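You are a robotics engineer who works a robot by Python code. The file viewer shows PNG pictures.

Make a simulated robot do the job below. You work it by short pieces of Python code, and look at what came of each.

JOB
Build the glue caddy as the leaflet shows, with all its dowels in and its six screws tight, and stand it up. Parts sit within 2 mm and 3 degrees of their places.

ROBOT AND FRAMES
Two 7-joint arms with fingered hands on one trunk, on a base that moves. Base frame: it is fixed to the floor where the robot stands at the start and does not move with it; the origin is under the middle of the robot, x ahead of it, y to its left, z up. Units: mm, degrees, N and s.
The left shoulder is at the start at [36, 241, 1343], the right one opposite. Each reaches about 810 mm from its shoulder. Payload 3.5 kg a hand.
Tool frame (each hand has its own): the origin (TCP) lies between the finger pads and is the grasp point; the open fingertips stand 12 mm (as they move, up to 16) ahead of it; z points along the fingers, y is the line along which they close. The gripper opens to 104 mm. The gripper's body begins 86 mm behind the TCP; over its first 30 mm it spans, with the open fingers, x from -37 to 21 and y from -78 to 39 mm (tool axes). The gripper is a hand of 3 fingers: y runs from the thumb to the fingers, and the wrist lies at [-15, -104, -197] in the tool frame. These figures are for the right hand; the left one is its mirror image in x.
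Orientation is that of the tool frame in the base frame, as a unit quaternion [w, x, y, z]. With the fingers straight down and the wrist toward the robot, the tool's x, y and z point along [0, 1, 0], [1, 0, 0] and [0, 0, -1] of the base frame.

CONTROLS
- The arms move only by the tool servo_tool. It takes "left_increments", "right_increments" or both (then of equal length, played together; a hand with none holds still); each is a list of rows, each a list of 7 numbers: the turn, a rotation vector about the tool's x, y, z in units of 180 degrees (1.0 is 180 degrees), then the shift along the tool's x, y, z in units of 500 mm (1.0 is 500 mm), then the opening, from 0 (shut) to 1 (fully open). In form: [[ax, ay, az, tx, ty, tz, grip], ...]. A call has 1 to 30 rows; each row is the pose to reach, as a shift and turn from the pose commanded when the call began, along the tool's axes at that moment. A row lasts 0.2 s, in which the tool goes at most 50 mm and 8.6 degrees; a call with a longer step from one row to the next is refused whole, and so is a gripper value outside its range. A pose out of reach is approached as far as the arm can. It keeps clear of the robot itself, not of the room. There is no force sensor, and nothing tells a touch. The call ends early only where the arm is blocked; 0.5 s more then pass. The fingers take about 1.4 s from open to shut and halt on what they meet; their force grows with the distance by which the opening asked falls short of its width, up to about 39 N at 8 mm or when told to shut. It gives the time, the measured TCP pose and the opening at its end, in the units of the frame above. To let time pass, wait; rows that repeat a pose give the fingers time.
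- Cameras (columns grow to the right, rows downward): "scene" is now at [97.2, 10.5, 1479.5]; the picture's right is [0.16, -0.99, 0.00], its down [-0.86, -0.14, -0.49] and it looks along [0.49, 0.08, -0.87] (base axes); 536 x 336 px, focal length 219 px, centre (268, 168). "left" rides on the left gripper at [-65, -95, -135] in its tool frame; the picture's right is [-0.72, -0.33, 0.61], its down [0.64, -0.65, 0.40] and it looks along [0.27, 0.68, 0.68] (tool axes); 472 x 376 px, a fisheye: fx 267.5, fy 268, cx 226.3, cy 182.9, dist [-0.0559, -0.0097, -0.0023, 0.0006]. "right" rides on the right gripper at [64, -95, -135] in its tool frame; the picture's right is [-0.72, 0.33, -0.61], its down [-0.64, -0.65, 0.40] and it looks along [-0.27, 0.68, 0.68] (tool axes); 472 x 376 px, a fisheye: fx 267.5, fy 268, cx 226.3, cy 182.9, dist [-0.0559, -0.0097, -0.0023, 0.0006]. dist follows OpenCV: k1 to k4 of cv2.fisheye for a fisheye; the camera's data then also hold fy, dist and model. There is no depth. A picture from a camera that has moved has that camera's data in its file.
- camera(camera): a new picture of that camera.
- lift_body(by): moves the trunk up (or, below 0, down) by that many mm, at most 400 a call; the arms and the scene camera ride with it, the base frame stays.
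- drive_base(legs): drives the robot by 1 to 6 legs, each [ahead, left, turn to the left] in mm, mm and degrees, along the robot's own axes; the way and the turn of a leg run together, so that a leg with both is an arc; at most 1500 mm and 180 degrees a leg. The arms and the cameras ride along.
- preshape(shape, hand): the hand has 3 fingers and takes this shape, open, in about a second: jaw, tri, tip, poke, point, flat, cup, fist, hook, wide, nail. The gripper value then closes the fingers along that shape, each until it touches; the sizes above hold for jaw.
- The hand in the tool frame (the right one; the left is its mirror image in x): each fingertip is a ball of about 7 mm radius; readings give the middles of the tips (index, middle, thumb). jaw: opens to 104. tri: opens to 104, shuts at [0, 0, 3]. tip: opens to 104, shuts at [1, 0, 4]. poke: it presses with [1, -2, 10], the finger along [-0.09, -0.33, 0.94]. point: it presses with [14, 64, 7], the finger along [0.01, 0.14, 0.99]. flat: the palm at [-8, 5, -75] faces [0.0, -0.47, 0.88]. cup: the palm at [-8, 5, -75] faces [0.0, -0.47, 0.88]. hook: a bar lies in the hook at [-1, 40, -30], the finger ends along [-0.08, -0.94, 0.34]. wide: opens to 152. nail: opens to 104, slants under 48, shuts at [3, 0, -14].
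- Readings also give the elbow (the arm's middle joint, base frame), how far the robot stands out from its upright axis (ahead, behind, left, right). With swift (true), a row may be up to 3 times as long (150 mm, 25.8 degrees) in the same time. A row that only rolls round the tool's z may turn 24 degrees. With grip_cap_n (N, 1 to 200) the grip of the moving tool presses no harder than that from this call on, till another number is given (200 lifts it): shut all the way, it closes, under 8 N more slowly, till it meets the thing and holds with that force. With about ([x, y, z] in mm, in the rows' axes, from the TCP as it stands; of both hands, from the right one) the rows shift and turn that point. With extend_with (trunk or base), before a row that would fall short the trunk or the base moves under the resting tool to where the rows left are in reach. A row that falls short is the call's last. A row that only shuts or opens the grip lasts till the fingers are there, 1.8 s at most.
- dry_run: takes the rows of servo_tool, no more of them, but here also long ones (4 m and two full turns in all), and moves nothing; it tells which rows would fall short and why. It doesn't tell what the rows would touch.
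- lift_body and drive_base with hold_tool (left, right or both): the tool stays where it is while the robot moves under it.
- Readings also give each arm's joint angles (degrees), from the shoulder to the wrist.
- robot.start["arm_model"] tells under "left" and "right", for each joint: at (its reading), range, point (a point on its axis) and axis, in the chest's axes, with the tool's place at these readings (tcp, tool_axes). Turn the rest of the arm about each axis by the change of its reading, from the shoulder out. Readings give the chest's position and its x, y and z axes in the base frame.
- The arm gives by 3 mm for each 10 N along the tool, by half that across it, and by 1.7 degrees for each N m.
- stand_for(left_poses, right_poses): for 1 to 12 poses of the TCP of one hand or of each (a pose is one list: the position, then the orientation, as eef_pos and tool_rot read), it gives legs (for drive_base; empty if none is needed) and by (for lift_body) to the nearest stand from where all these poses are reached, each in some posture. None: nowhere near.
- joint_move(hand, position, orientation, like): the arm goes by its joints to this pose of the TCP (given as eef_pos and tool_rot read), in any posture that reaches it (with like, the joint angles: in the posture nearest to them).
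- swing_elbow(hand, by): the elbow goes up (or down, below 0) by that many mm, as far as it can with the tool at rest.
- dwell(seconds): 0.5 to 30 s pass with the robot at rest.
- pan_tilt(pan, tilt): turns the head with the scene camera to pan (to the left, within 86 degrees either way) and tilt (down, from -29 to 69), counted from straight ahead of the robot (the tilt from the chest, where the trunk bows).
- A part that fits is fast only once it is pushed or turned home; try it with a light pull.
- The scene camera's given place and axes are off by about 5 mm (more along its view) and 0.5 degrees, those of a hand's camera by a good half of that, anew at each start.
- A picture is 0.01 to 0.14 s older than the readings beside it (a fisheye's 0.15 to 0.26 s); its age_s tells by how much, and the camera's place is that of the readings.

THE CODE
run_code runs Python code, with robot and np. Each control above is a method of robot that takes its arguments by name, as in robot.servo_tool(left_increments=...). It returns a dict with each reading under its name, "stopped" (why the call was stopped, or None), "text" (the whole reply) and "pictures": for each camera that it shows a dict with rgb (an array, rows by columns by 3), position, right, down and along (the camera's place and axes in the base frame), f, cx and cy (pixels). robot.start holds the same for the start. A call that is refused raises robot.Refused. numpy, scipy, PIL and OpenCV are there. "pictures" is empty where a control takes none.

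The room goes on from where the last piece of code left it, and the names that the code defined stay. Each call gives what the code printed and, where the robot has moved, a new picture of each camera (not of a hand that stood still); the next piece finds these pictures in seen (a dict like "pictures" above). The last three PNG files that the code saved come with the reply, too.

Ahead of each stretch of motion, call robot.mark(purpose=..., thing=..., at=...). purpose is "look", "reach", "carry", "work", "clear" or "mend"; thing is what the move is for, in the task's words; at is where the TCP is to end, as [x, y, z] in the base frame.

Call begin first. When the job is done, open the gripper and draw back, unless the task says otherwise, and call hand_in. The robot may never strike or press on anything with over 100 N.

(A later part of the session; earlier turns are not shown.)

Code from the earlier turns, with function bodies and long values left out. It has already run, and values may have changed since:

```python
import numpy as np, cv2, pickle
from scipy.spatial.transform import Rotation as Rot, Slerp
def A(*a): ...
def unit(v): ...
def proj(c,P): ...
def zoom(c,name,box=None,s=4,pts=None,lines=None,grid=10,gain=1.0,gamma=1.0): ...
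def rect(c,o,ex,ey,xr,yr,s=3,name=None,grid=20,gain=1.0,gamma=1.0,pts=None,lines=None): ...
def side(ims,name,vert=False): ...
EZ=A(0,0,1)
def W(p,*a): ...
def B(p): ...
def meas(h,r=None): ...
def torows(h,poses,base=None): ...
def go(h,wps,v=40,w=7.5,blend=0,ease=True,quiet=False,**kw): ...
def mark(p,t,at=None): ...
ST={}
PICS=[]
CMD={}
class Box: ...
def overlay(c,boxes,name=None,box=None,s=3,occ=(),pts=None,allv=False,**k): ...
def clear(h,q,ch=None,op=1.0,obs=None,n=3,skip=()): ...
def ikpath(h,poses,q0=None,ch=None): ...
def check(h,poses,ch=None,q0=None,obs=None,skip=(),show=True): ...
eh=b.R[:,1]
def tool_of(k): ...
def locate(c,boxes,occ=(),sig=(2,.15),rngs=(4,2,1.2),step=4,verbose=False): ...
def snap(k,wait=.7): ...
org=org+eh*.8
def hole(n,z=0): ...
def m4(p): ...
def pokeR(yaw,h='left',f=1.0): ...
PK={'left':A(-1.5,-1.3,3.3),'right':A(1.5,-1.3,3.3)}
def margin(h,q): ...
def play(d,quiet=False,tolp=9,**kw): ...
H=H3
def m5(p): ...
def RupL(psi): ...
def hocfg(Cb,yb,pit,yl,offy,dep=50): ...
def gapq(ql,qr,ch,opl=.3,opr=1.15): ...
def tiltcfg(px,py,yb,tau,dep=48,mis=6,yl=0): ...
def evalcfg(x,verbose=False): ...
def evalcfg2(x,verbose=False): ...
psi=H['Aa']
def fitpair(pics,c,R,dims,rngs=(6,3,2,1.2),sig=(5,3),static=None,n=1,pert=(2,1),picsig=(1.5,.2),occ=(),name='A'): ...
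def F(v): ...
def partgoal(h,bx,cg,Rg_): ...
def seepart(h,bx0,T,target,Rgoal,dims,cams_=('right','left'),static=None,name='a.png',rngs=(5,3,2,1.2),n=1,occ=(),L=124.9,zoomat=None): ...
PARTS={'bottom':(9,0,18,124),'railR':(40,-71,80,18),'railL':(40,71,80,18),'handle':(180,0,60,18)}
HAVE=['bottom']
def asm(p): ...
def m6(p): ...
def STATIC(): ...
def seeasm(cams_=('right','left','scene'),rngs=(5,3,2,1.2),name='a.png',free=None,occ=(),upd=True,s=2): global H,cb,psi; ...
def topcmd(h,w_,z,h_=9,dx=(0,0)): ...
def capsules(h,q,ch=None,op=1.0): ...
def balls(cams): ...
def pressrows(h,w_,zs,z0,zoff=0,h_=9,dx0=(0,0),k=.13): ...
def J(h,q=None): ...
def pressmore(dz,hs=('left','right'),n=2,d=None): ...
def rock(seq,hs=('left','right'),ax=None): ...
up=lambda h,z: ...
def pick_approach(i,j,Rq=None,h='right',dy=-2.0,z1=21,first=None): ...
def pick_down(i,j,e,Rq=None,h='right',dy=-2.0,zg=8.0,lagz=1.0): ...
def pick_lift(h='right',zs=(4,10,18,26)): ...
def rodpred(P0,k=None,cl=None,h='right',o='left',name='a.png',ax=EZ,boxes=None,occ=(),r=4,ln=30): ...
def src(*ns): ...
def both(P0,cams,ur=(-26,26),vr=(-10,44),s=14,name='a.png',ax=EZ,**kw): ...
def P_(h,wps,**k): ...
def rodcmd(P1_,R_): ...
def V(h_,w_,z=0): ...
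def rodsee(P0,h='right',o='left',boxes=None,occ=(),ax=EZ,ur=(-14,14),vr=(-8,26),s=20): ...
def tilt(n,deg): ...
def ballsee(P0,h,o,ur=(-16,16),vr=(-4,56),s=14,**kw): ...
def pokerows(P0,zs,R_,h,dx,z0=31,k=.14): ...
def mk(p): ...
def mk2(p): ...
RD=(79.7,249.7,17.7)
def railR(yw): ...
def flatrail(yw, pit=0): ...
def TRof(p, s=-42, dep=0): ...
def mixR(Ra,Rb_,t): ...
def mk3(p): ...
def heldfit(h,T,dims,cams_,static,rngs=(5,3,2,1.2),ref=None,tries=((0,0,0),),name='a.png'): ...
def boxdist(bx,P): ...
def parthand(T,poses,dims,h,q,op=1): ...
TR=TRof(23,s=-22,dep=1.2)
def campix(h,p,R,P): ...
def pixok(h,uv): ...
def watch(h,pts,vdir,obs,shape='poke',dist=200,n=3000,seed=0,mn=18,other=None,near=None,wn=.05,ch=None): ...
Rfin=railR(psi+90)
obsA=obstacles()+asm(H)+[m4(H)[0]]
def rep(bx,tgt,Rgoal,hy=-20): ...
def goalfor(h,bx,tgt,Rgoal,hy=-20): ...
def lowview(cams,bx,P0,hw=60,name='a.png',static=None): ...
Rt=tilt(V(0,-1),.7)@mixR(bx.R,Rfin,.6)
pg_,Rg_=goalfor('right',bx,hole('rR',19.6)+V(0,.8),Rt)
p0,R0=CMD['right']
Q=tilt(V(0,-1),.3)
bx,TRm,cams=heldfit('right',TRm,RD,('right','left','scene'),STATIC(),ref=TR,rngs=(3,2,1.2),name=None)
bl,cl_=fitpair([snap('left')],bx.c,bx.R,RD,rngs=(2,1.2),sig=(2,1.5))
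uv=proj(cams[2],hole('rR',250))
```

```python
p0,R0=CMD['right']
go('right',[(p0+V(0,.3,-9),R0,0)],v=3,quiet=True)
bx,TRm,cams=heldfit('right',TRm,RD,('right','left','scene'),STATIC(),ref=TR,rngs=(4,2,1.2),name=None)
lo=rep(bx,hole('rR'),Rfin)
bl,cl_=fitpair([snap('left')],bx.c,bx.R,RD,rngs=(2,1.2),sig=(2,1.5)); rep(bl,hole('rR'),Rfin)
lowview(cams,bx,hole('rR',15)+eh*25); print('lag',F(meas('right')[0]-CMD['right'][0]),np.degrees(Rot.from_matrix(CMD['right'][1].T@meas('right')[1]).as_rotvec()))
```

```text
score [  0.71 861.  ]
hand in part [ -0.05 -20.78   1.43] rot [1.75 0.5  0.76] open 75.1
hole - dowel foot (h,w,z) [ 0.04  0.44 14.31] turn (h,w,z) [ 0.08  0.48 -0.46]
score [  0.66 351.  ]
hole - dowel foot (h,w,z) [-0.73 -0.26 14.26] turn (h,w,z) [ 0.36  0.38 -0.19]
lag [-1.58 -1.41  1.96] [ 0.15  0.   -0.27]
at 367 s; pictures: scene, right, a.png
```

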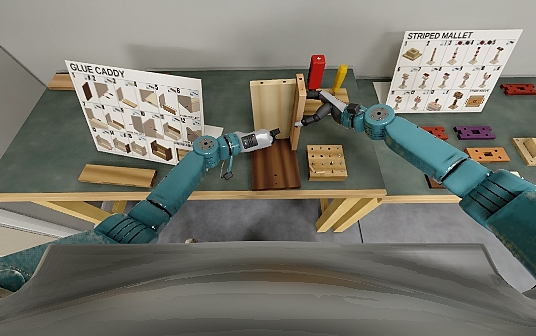

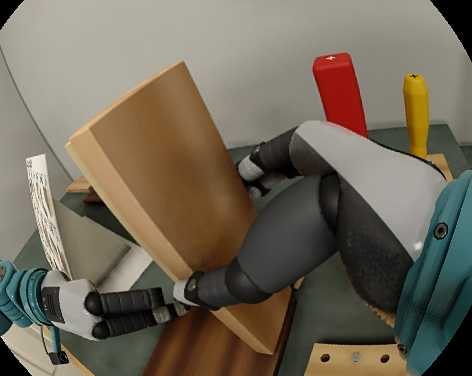

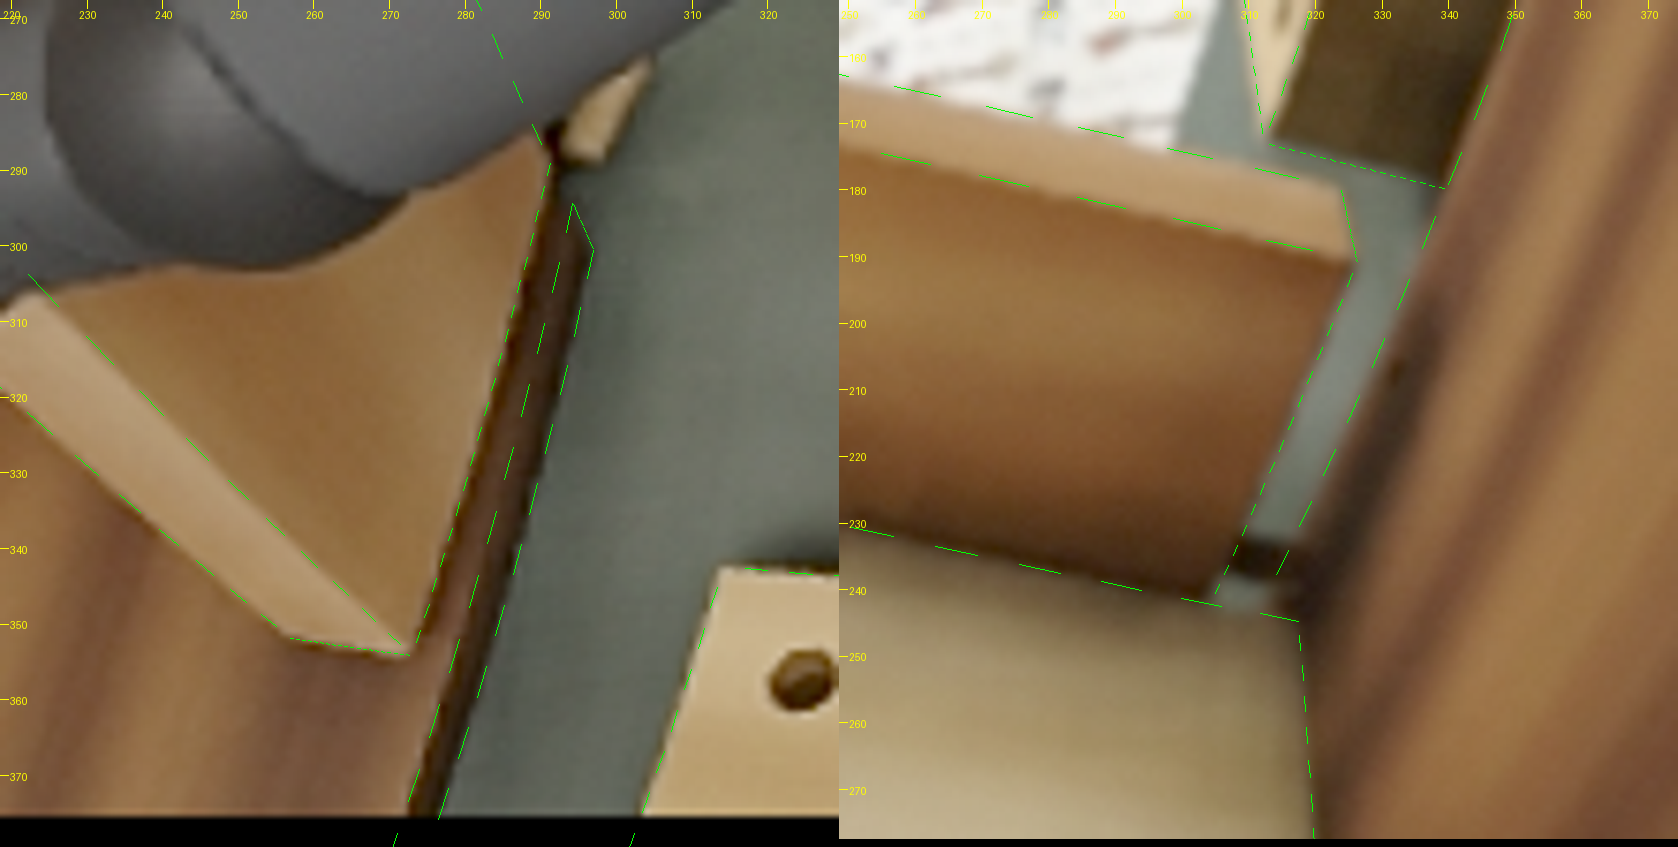

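```python
PARTS['railR']=(40,-71,80,18); print(PARTS)
Rl_=pokeR(psi-50,'left'); Rr_=pokeR(psi+50,'right')
Ptop=bx.c+bx.R@A(-20,-124.85,0); print(F(Ptop-org))
obsB=obsA+[bx]
wps=[(W(400,-440,1020),mixR(CMD['left'][1],Rl_,.5),1),(Ptop+V(35,35,42)-Rl_@PK['left'],Rl_,1),(Ptop+V(0,0,30)-Rl_@PK['left'],Rl_,1),(Ptop+V(0,0,14)-Rl_@PK['left'],Rl_,1)]
ps=P_('left',wps,blend=25,v=36); check('left',ps,obs=obsB); rl=ikpath('left',ps); qr=A(ST['r']['right_joint angles'])
print(len(ps),min(gapq(r[0],qr,None,0,.8)[0] for r in rl),[round(margin('left',r[0])) for r in rl]); print([clear('left',r[0],None,1,obsB,n=4)[0][0] for r in rl])
print(robot.dry_run(left_increments=torows('left',ps))['text'][:50])
```

```text
{'bottom': (9, 0, 18, 124), 'railR': (40, -71, 80, 18), 'railL': (40, 71, 80, 18), 'handle': (180, 0, 60, 18)}
[ 17.94 -70.22 264.  ]
left ik err 0.1 0.0 q end [ 46.  -6. -28.  80.  33. -65. -10.] elbow [ 188. -231. 1135.] [(22, 'thumb', 'A'), (29, 'fing', 'A'), (36, 'thumb', 'bottom'), (53, 'fing', 'bottom')]
11 (50, 'fing', 'thumb') [35, 41, 42, 39, 34, 30, 25, 21, 19, 17, 17]
[35, 36, 39, 40, 29, 29, 47, 53, 42, 31, 22]
every row is in reach
left fingertips at the last
at 367 s; pictures: scene
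```

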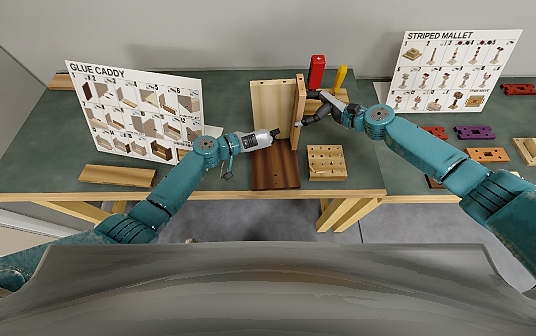

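```python
mark('reach','rail',wps[-1][0])
play({'left':ps},quiet=True)
def topsee(bx,hs,cams_=('left','right','scene'),dims=RD,tgt=None,Rgoal=None,hy=-20,name='a.png',s=2,rngs=(4,2,1.2)):
    bx,cams=fitpair([snap(k_) for k_ in cams_],bx.c,bx.R,dims,rngs=rngs,sig=(3,1.5))
    rep(bx,tgt,Rgoal,hy); top=bx.c+bx.R@A(hy,-124.85,0); print('top',F(top-org))
    for c_ in cams:
        if c_['name'] in hs:
            h=c_['name']; p,R=tool_of(c_); print(h,'ball-top',F(p+R@PK[h]-top),'read',F(p+R@A(ST['r'][h+'_fingertips'][0])-top),'lag',F(p-CMD[h][0]),'enc lag',F(meas(h)[0]-CMD[h][0]))
    if name: side([overlay(c_,[bx]+STATIC(),None,s=s,gamma=.7) for c_ in cams if c_['name']!='scene'],name)
    return bx,top,cams
bx,top,cams=topsee(bx,('left',),tgt=hole('rR'),Rgoal=Rfin)
both(top,cams[:2],ur=(-20,20),vr=(-14,30),s=14,name='b.png',lines=[A([top,top+EZ*30])])
```

```text
score [  0.71 840.  ]
hole - dowel foot (h,w,z) [ 0.01  0.34 13.25] turn (h,w,z) [-0.04  0.45 -0.49]
top [ 18.05 -70.84 262.94]
left ball-top [ 0.94 -1.49 14.72] read [ 1.1  -0.85 15.59] lag [ 1.02 -2.12 -0.33] enc lag [ 2.48 -2.69 -0.59]
left u [ 0.47 -0.88  0.  ] cam [128.06  67.84 118.52]
right u [-0.62 -0.78  0.  ] cam [116.65 -92.25  10.16]
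at 369 s; pictures: scene, left, a.png, b.png
```

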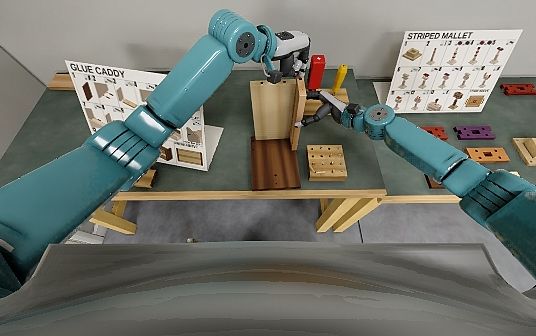

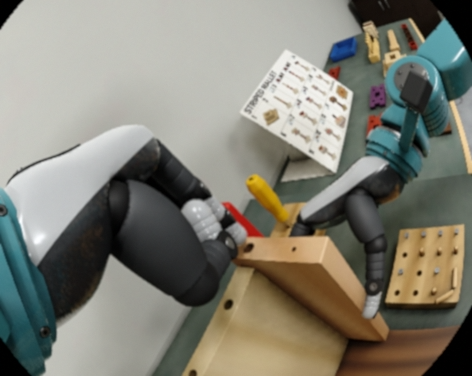

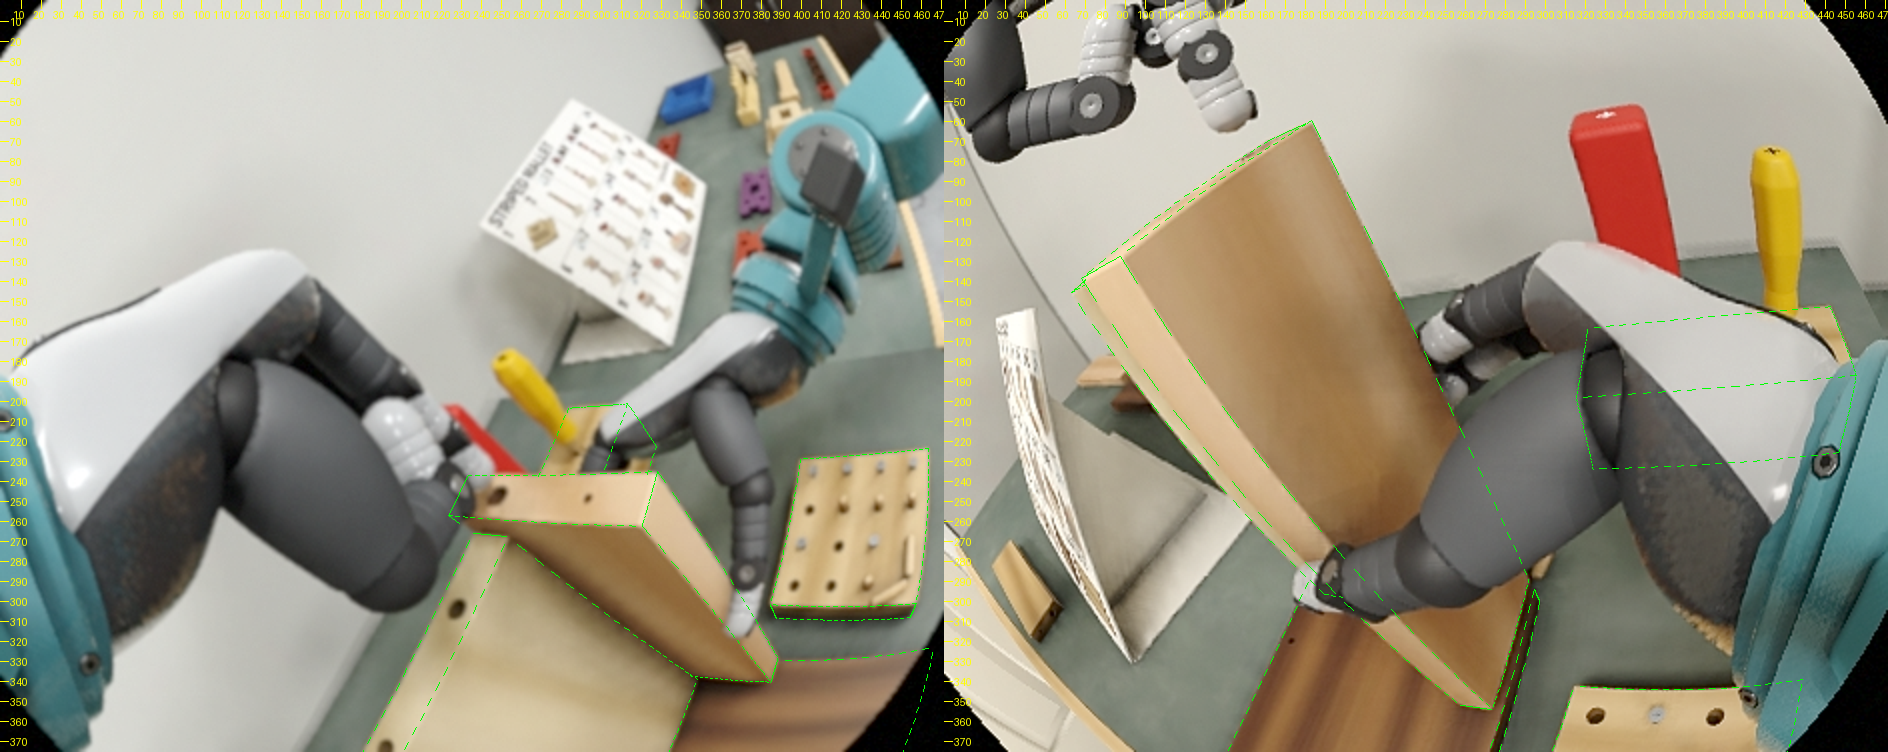

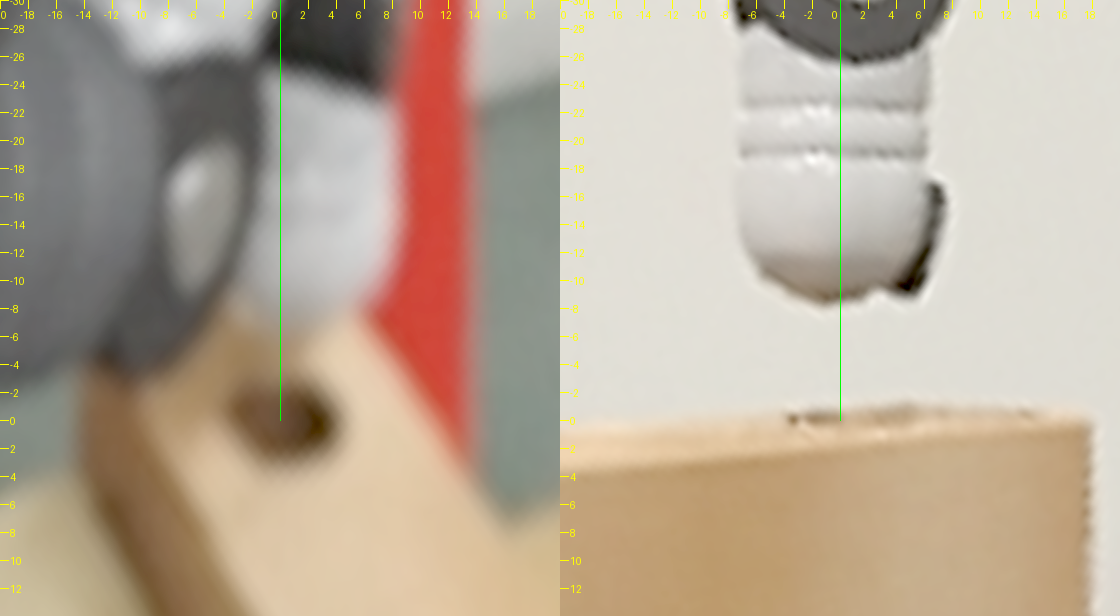

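```python
mark('work','rail',CMD['left'][0]-EZ*22)
pl0=CMD['left'][0].copy(); pr0,Rr0=CMD['right']; inw=-unit(Rl_[:,1]*A(1,1,0))
def lrow(t,dx=V(.5,1.2)):  # t: travel below first contact
    return (pl0+dx-EZ*(8.7+t)+inw*.1*max(0,t),Rl_,1.)
def rrow(z,f=1): return (pr0+V(1.0*f,0,-z),Rr0,0)
ts=(-5,-1,3,8,13,18,22,26); zs=(0,0,1,3,5,7,8.5,10)
play({'left':[lrow(t) for t in ts],'right':[rrow(z,min(1,z/5)) for z in zs]},quiet=True,tolp=40)
bx=Box('A',bx.c-EZ*7,bx.R,RD)
bx,top,cams=topsee(bx,('left',),tgt=hole('rR'),Rgoal=Rfin,rngs=(6,3,2,1.2)); print('right lag',F(meas('right')[0]-CMD['right'][0]))
```

```text
score [  0.71 868.  ]
hole - dowel foot (h,w,z) [0.12 0.19 5.52] turn (h,w,z) [-0.04 -0.08 -0.3 ]
top [ 20.46 -71.   255.22]
left ball-top [ 1.87 -0.04  4.48] read [1.34 0.16 6.03] lag [ 2.21 -3.93 16.35] enc lag [ 2.6  -3.18 15.51]
right lag [-0.36 -1.34  2.76]
at 372 s; pictures: scene, right, left, a.png
```

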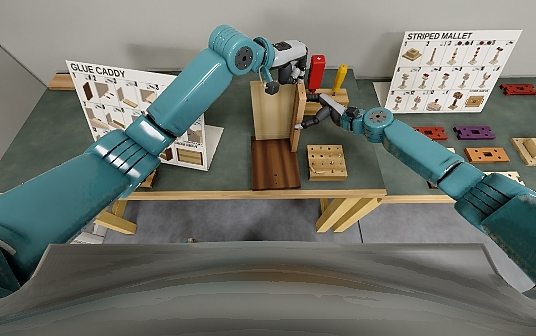

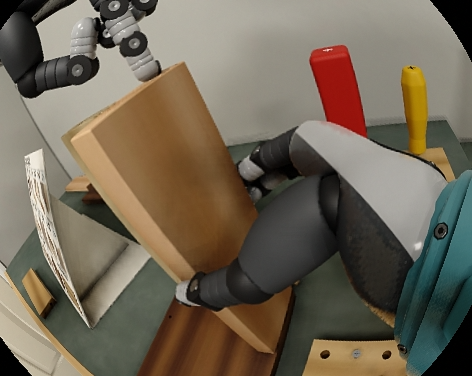

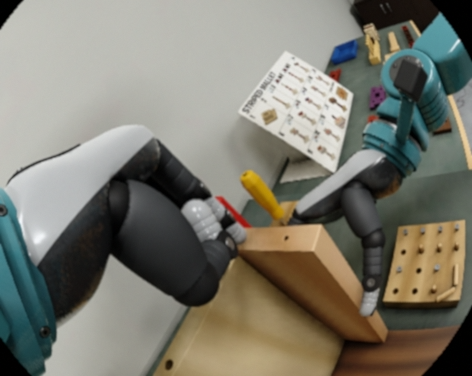

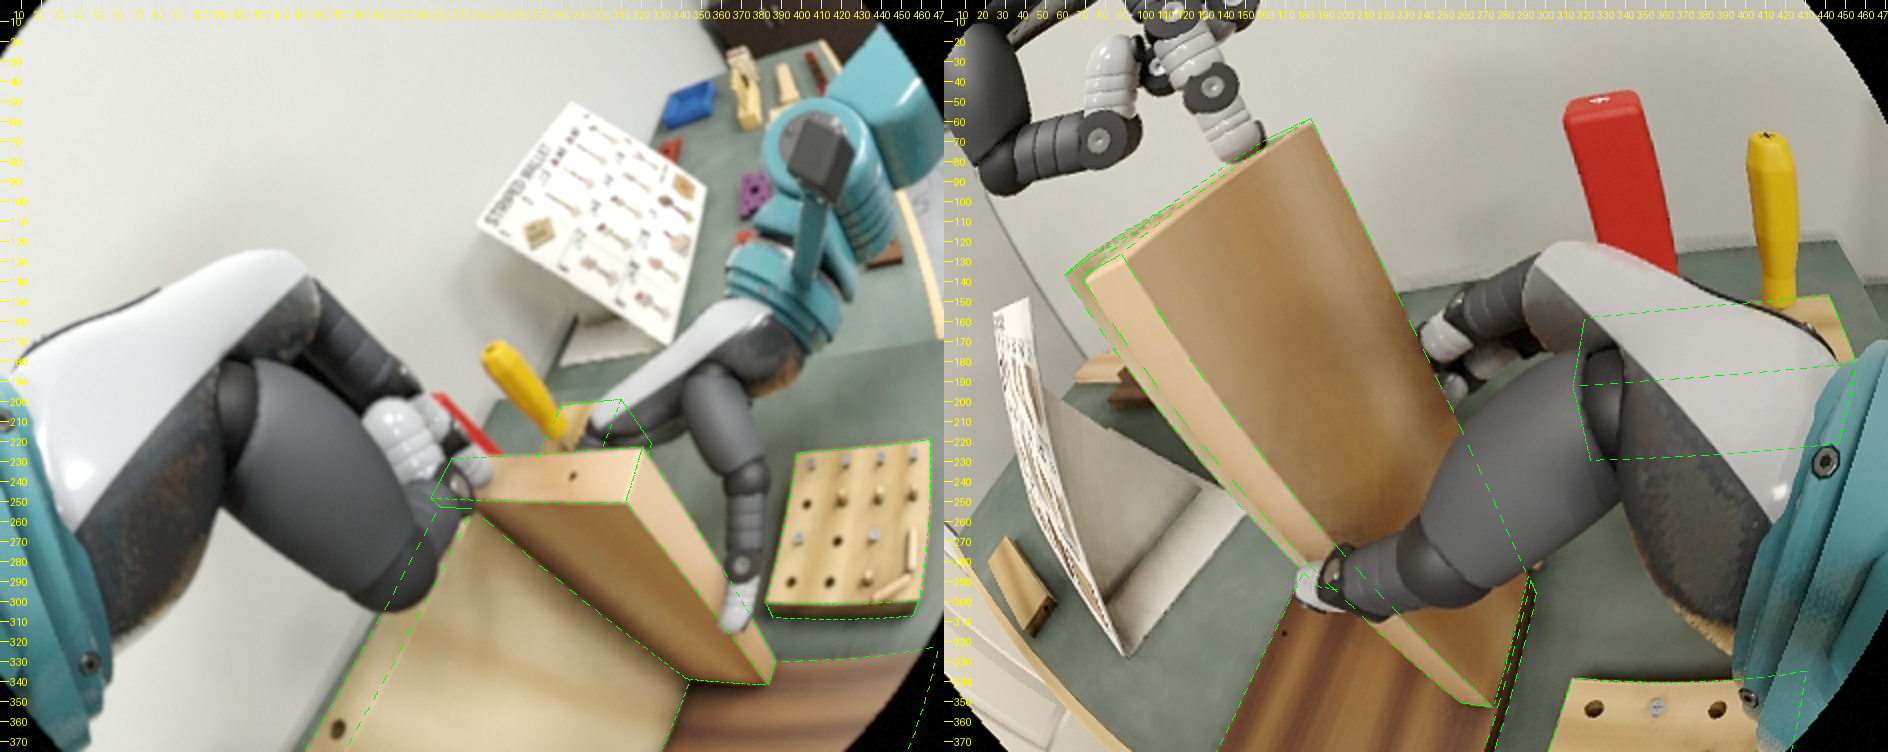

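```python
ts=(30,34,37,38.5); zs=(14,19,23,25)
play({'left':[lrow(t) for t in ts],'right':[(pr0+V(1,-(z-10)*.15,-z),Rr0,0) for z in zs]},quiet=True,tolp=40)
bx=Box('A',bx.c-EZ*4,bx.R,RD)
bx,top,cams=topsee(bx,('left',),tgt=hole('rR'),Rgoal=Rfin,rngs=(4,2,1.2)); print('right lag',F(meas('right')[0]-CMD['right'][0]),np.degrees(Rot.from_matrix(CMD['right'][1].T@meas('right')[1]).as_rotvec()))
uv=proj(cams[0],top+V(0,9,0)); a=zoom(cams[0],None,(uv[0]-25,uv[1]-20,uv[0]+45,uv[1]+50),10,gamma=.7)
uv=proj(cams[0],hole('sR')+V(10,9)); b=zoom(cams[0],None,(uv[0]-35,uv[1]-35,uv[0]+35,uv[1]+35),10,gamma=.7)
side([a,b],'b.png')
```

```text
score [  0.72 889.  ]
hole - dowel foot (h,w,z) [0.08 0.11 0.28] turn (h,w,z) [-0.14 -0.02 -0.32]
top [ 20.16 -71.5  249.98]
left ball-top [3.69 1.29 4.57] read [3.15 0.44 5.66] lag [ 2.93 -4.   23.69] enc lag [ 3.24 -4.33 22.51]
right lag [ 0.35 -0.75 10.26] [-0.2   0.28 -0.72]
at 373 s; pictures: scene, right, left, a.png, b.png
```

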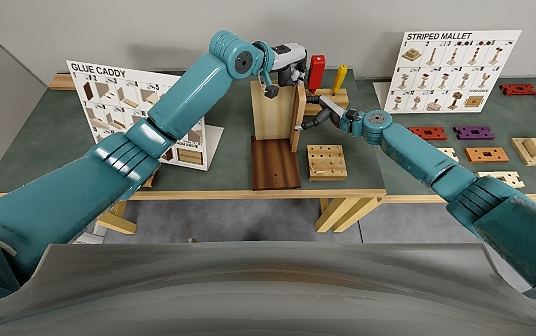

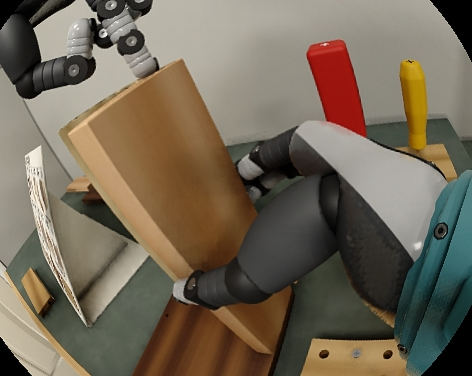

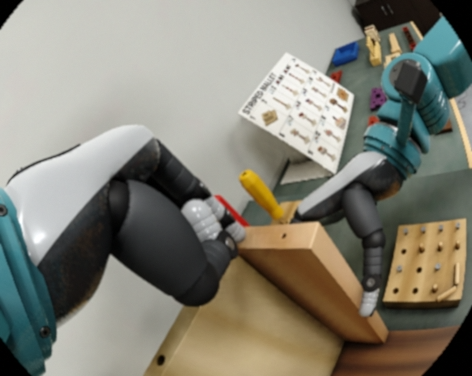

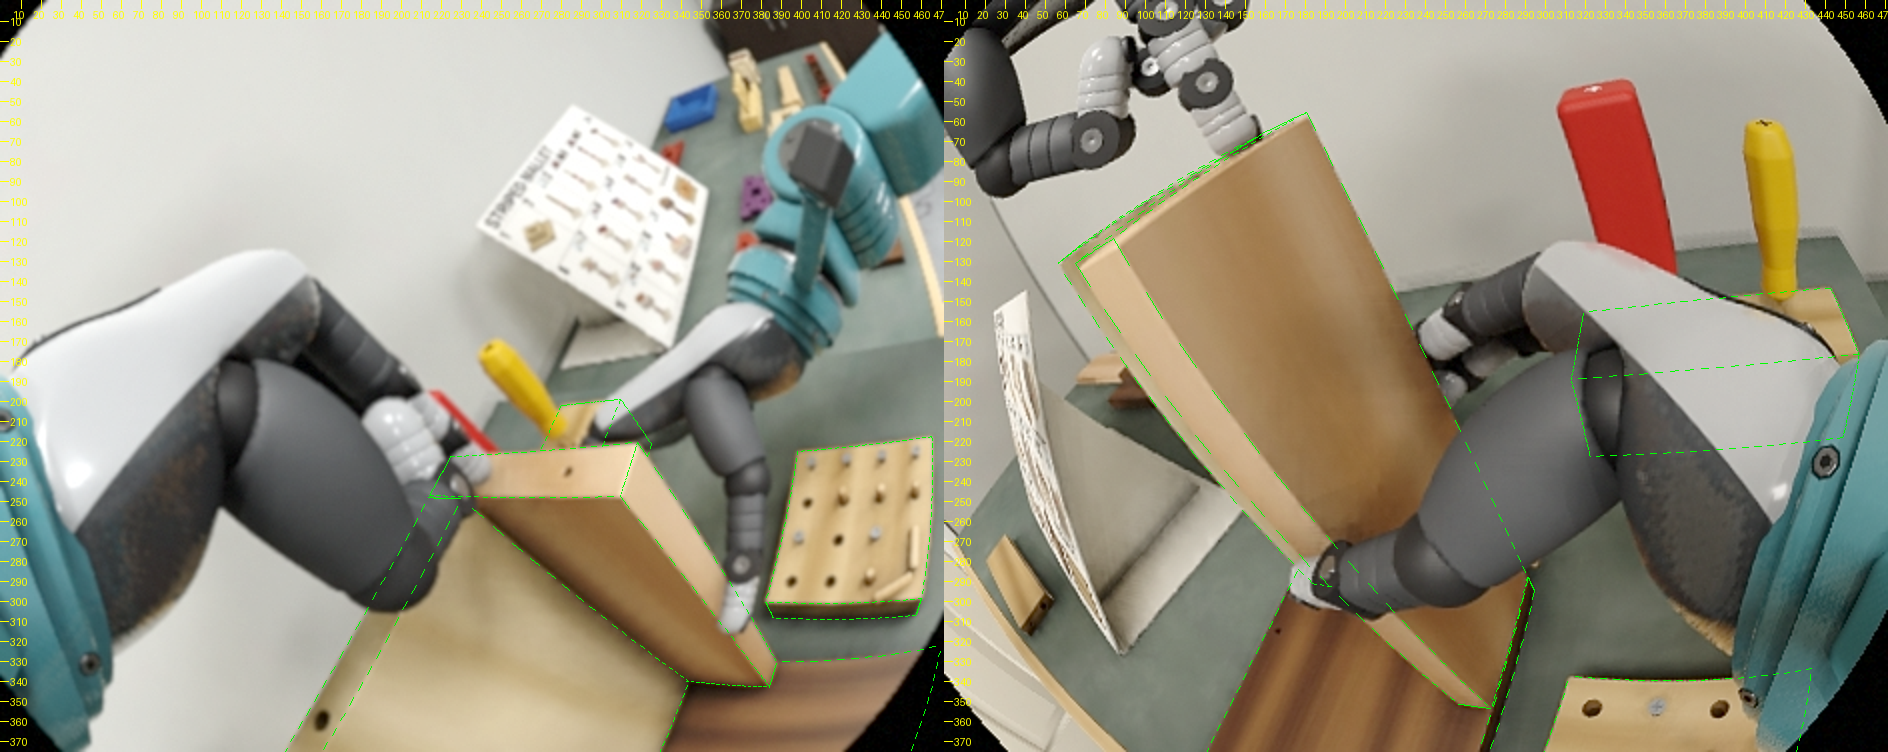

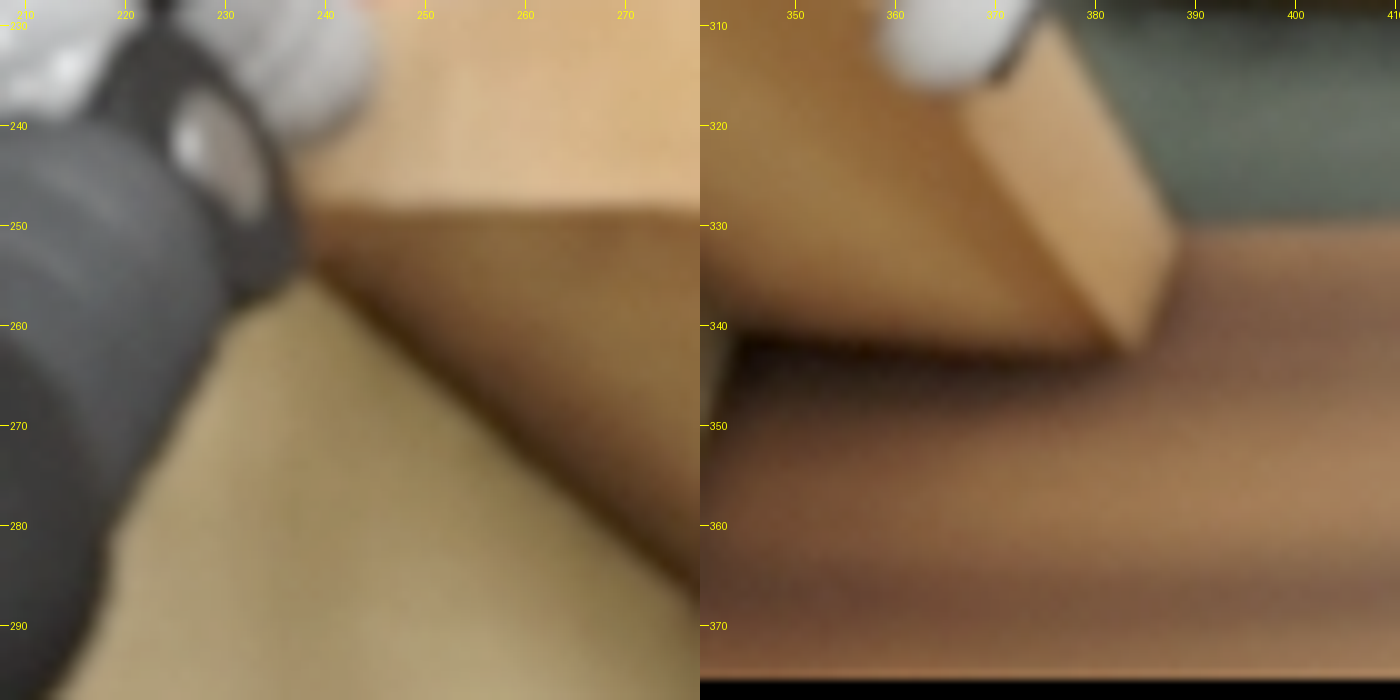

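```python
mark('clear','rail',pl0+EZ*10)
ts=(33,26,18,11,4,-6,-14); zs=(20,16,14,14,14,14,14)
play({'left':[lrow(t,V(.5,1.2)+V(-1,0)*min(1,(38-t)/20)) for t in ts],'right':[(pr0+V(1,-max(0,z-14)*.2,-z),Rr0,0) for z in zs]},quiet=True,tolp=40)
HAVE.append('railR'); H['gap']=0
cams=seeasm(name='a.png'); print(H['gap']); print('right lag',F(meas('right')[0]-CMD['right'][0]))
k=cams[0]
zoom(k,'b.png',(290,30,450,170),7,gamma=.8)
```

```text
AX=400.74(0.27) AY=-444.96(0.21) Aa=2.90(0.09) gap=-0.33(0.15)
resid [(312, 325, 0.16), (313, 300, 0.27), (314, 215, 0.13)]
-0.32852280183512256
right lag [-0.62 -0.37  1.06]
at 375 s; pictures: scene, left, a.png, b.png
```

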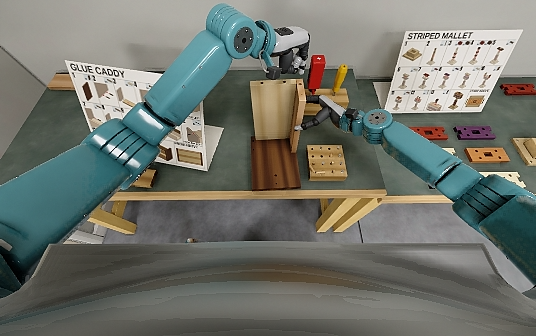

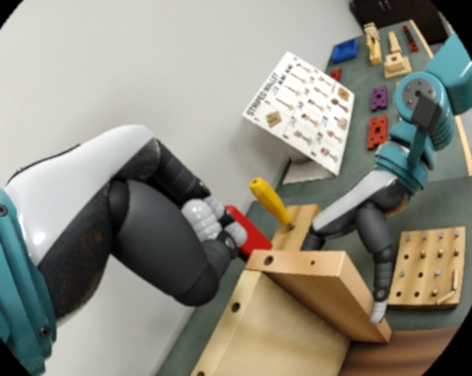

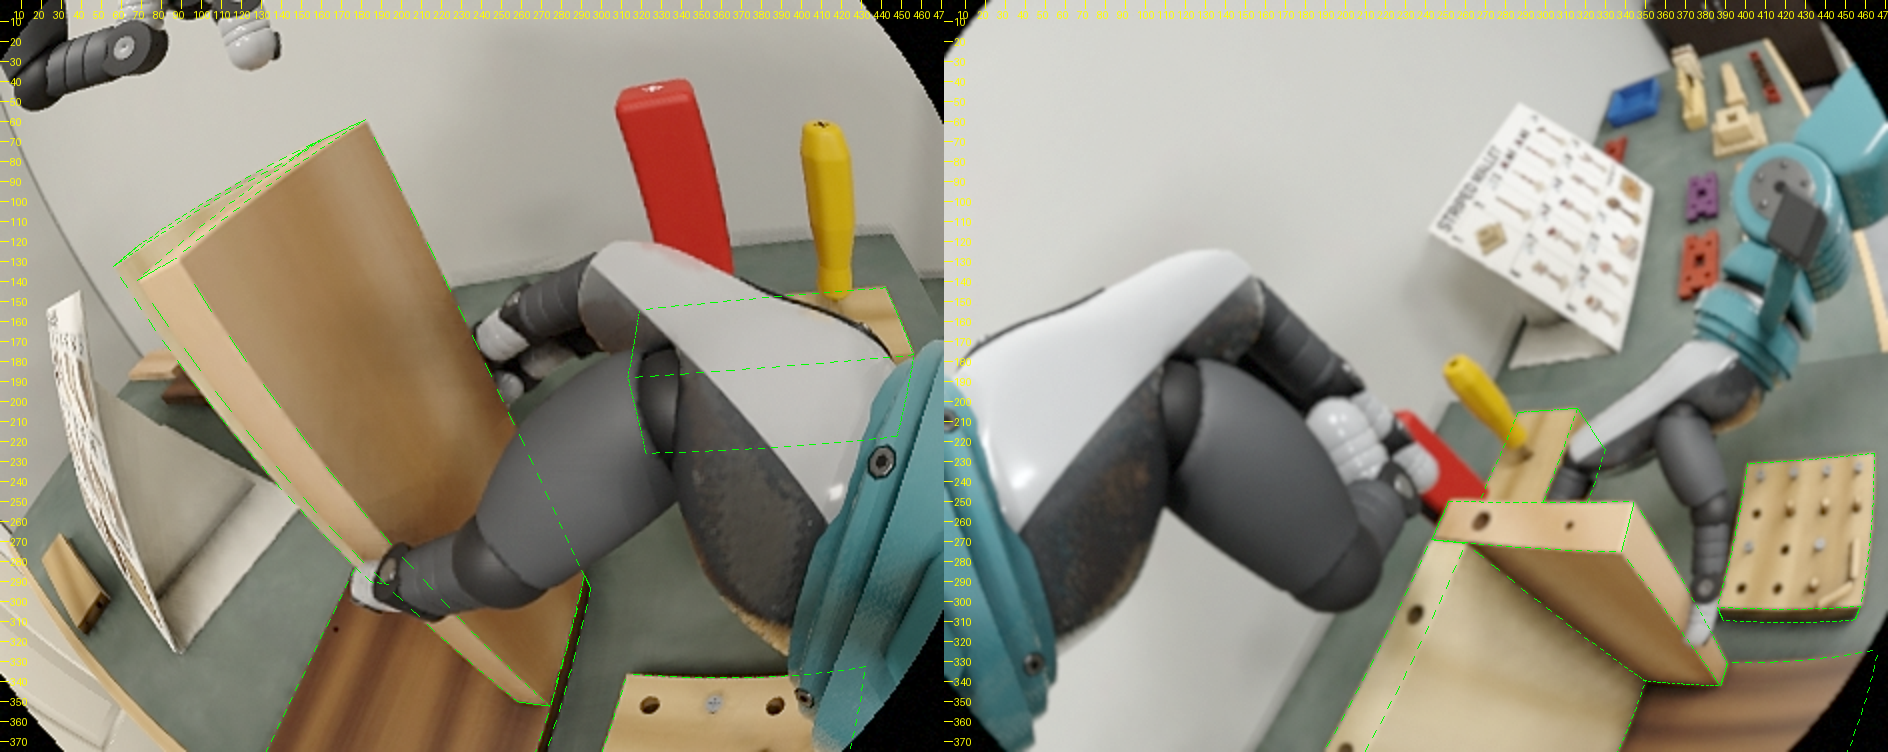

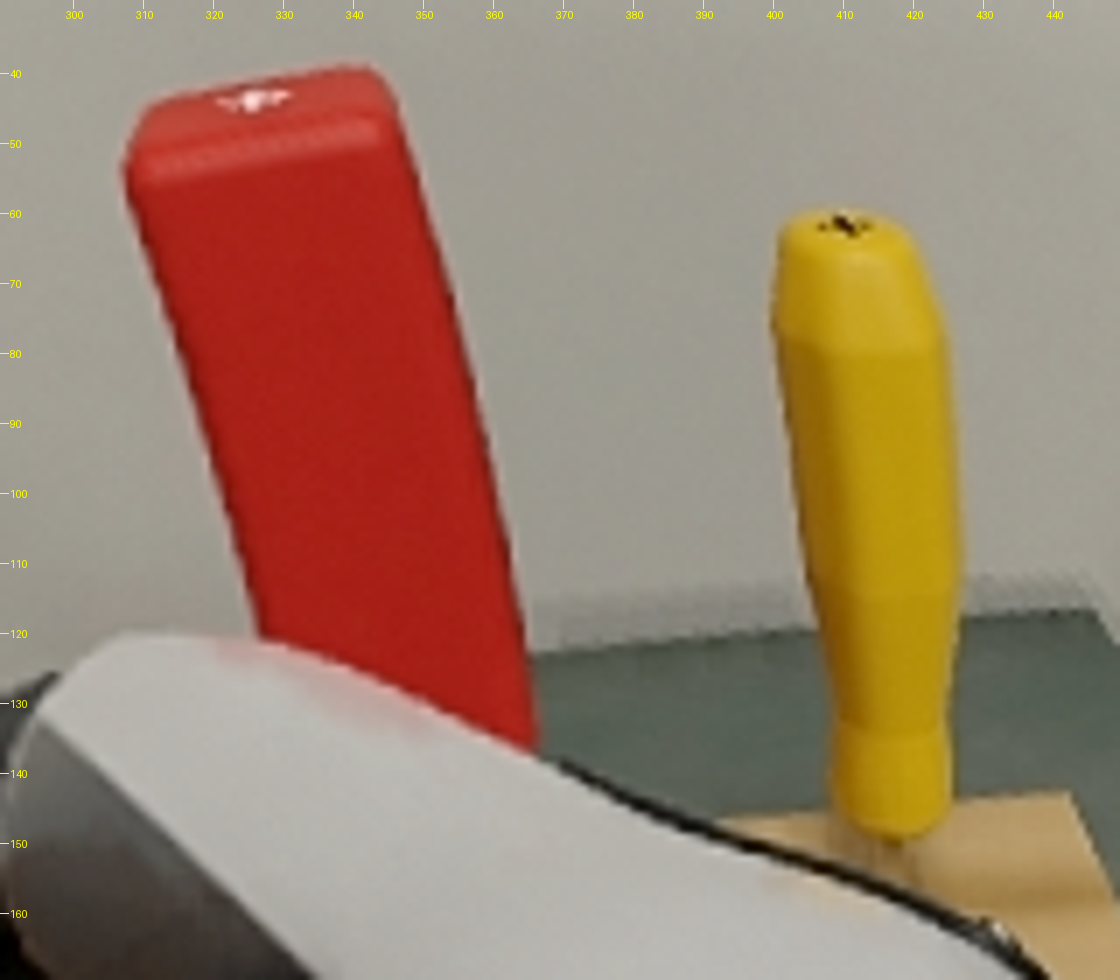

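```python
H['gap']=0
big=[(k_,type(v).__name__,len(v)) for k_,v in globals().items() if isinstance(v,(list,dict)) and len(v)>60 and not k_.startswith('__')]
print(big); print(k.keys())
```

```text
[('PICS', 'list', 315), ('pp', 'dict', 61), ('H', 'dict', 61), ('fs', 'list', 113), ('H3', 'dict', 61), ('out', 'list', 160), ('names', 'list', 160)]
dict_keys(['position', 'right', 'down', 'along', 'f', 'cx', 'cy', 'fy', 'dist', 'model', 'age_s', 'rgb', 'name', 't', 'left_eef_pos', 'left_tool_rot', 'right_eef_pos', 'right_tool_rot', 'left_opening', 'right_opening', 'left_fingertips', 'right_fingertips', 'robot x, y, heading', 'head pan, tilt', 'chest position', 'chest axes', 'id', '_R0', '_p0', 'masks'])
at 375 s; pictures: none, as the robot has not moved
```

```python
Pd=W(650,-588,930); c2=[]
for c_ in PICS:
    if c_['name']=='scene': continue
    v=Pd-c_['position']; d=np.linalg.norm(v)
    if v@c_['along']/d<.62: continue
    uv=proj(c_,Pd)
    if 20<uv[0]<450 and 20<uv[1]<356: c2.append((round(d),c_['id'],c_['name'],round(c_['t']),uv.round(0).tolist(),B(c_['position']).round(0).tolist()))
seen_t=set()
for x in sorted(c2):
    if (x[2],x[3]) in seen_t: continue
    seen_t.add((x[2],x[3])); print(x)
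    if len(seen_t)>45: break
```

```text
(298, 253, 'right', 310, [398.0, 230.0], [352.0, -586.0, 929.0])
(299, 251, 'right', 308, [389.0, 244.0], [351.0, -584.0, 950.0])
(304, 155, 'right', 200, [307.0, 297.0], [404.0, -462.0, 1057.0])
(312, 310, 'right', 373, [345.0, 126.0], [375.0, -614.0, 1075.0])
(313, 312, 'right', 375, [346.0, 126.0], [376.0, -610.0, 1080.0])
(314, 144, 'left', 194, [211.0, 65.0], [358.0, -475.0, 953.0])
(316, 257, 'right', 312, [367.0, 245.0], [337.0, -600.0, 972.0])
(317, 113, 'left', 164, [190.0, 80.0], [365.0, -450.0, 948.0])
(317, 307, 'right', 372, [347.0, 131.0], [375.0, -611.0, 1086.0])
(318, 112, 'left', 163, [192.0, 79.0], [365.0, -450.0, 953.0])
(318, 114, 'left', 165, [182.0, 67.0], [364.0, -448.0, 933.0])
(319, 149, 'left', 195, [208.0, 62.0], [352.0, -474.0, 948.0])
(320, 299, 'right', 367, [349.0, 137.0], [376.0, -611.0, 1094.0])
(320, 304, 'right', 370, [349.0, 137.0], [376.0, -611.0, 1094.0])
(321, 115, 'left', 167, [196.0, 85.0], [363.0, -449.0, 961.0])
(322, 151, 'left', 197, [208.0, 62.0], [350.0, -472.0, 939.0])
(322, 294, 'right', 365, [349.0, 140.0], [377.0, -612.0, 1099.0])
(323, 287, 'right', 364, [345.0, 142.0], [379.0, -610.0, 1104.0])
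(325, 127, 'right', 184, [279.0, 340.0], [326.0, -613.0, 945.0])
(326, 110, 'left', 161, [195.0, 87.0], [357.0, -448.0, 964.0])
(326, 129, 'right', 186, [279.0, 340.0], [326.0, -613.0, 945.0])
(327, 133, 'right', 188, [280.0, 340.0], [324.0, -612.0, 944.0])
(327, 135, 'right', 189, [280.0, 340.0], [324.0, -612.0, 945.0])
(327, 137, 'right', 190, [280.0, 340.0], [325.0, -613.0, 944.0])
(327, 139, 'right', 191, [280.0, 340.0], [324.0, -613.0, 944.0])
(327, 141, 'right', 192, [280.0, 340.0], [324.0, -613.0, 944.0])
(330, 146, 'right', 194, [287.0, 311.0], [326.0, -649.0, 945.0])
(330, 150, 'right', 195, [287.0, 311.0], [326.0, -649.0, 945.0])
(332, 284, 'right', 363, [348.0, 152.0], [375.0, -614.0, 1115.0])
(333, 152, 'right', 197, [286.0, 313.0], [323.0, -648.0, 946.0])
(334, 163, 'right', 215, [340.0, 323.0], [503.0, -344.0, 1104.0])
(338, 165, 'right', 221, [341.0, 324.0], [501.0, -339.0, 1104.0])
(340, 130, 'left', 186, [243.0, 37.0], [356.0, -417.0, 949.0])
(340, 142, 'left', 192, [244.0, 35.0], [358.0, -414.0, 939.0])
(341, 126, 'left', 184, [248.0, 43.0], [356.0, -418.0, 961.0])
(342, 134, 'left', 189, [243.0, 37.0], [355.0, -415.0, 946.0])
(342, 138, 'left', 191, [242.0, 35.0], [355.0, -415.0, 941.0])
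(343, 132, 'left', 188, [243.0, 37.0], [354.0, -415.0, 947.0])
(343, 136, 'left', 190, [243.0, 36.0], [354.0, -414.0, 942.0])
(350, 182, 'right', 245, [295.0, 287.0], [307.0, -657.0, 954.0])
(350, 184, 'right', 247, [295.0, 287.0], [307.0, -657.0, 954.0])
(351, 188, 'right', 248, [294.0, 287.0], [307.0, -657.0, 954.0])
(351, 193, 'left', 250, [334.0, 94.0], [394.0, -508.0, 1156.0])
(353, 190, 'right', 249, [294.0, 287.0], [305.0, -657.0, 955.0])
(353, 191, 'left', 249, [335.0, 94.0], [395.0, -508.0, 1161.0])
(354, 192, 'right', 250, [294.0, 287.0], [304.0, -657.0, 955.0])
at 375 s; pictures: none, as the robot has not moved
```

```python
ims=[]; P0=W(650,-588,800)
sel=[c_ for c_ in PICS if c_['id'] in (127,146,182,112,114)]
sel+= [c_ for c_ in PICS if c_['name']=='right' and 290<c_['t']<296][:2]
for c_ in sel:
    try: cc_=locate(c_,[b for b in m4(H) if b.name!='side'],sig=(2.5,.3),rngs=(5,3,1.5))
    except Exception as e: cc_=c_; print(e)
    u=unit(np.cross(P0-cc_['position'],EZ))
    ims.append(rect(cc_,P0,u,-EZ,(-40,40),(-260,-50),3.4,grid=10,gamma=.7)); print(c_['id'],c_['name'],B(cc_['position']).round(0),B(u))
side(ims,'a.png'); print([b.name for b in m4(H)])
```

```text
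112 left [ 364. -452.  951.] [-0.43 -0.9   0.  ]
114 left [ 366. -451.  932.] [-0.43 -0.9   0.  ]
127 right [ 328. -611.  945.] [ 0.07 -1.    0.  ]
146 right [ 328. -647.  945.] [ 0.18 -0.98  0.  ]
182 right [ 310. -656.  954.] [ 0.2  -0.98  0.  ]
239 right [ 279. -705.  921.] [ 0.3  -0.95  0.  ]
240 right [ 280. -704.  908.] [ 0.3  -0.95  0.  ]
['side', 'block', 'rack']
at 375 s; pictures: a.png
```

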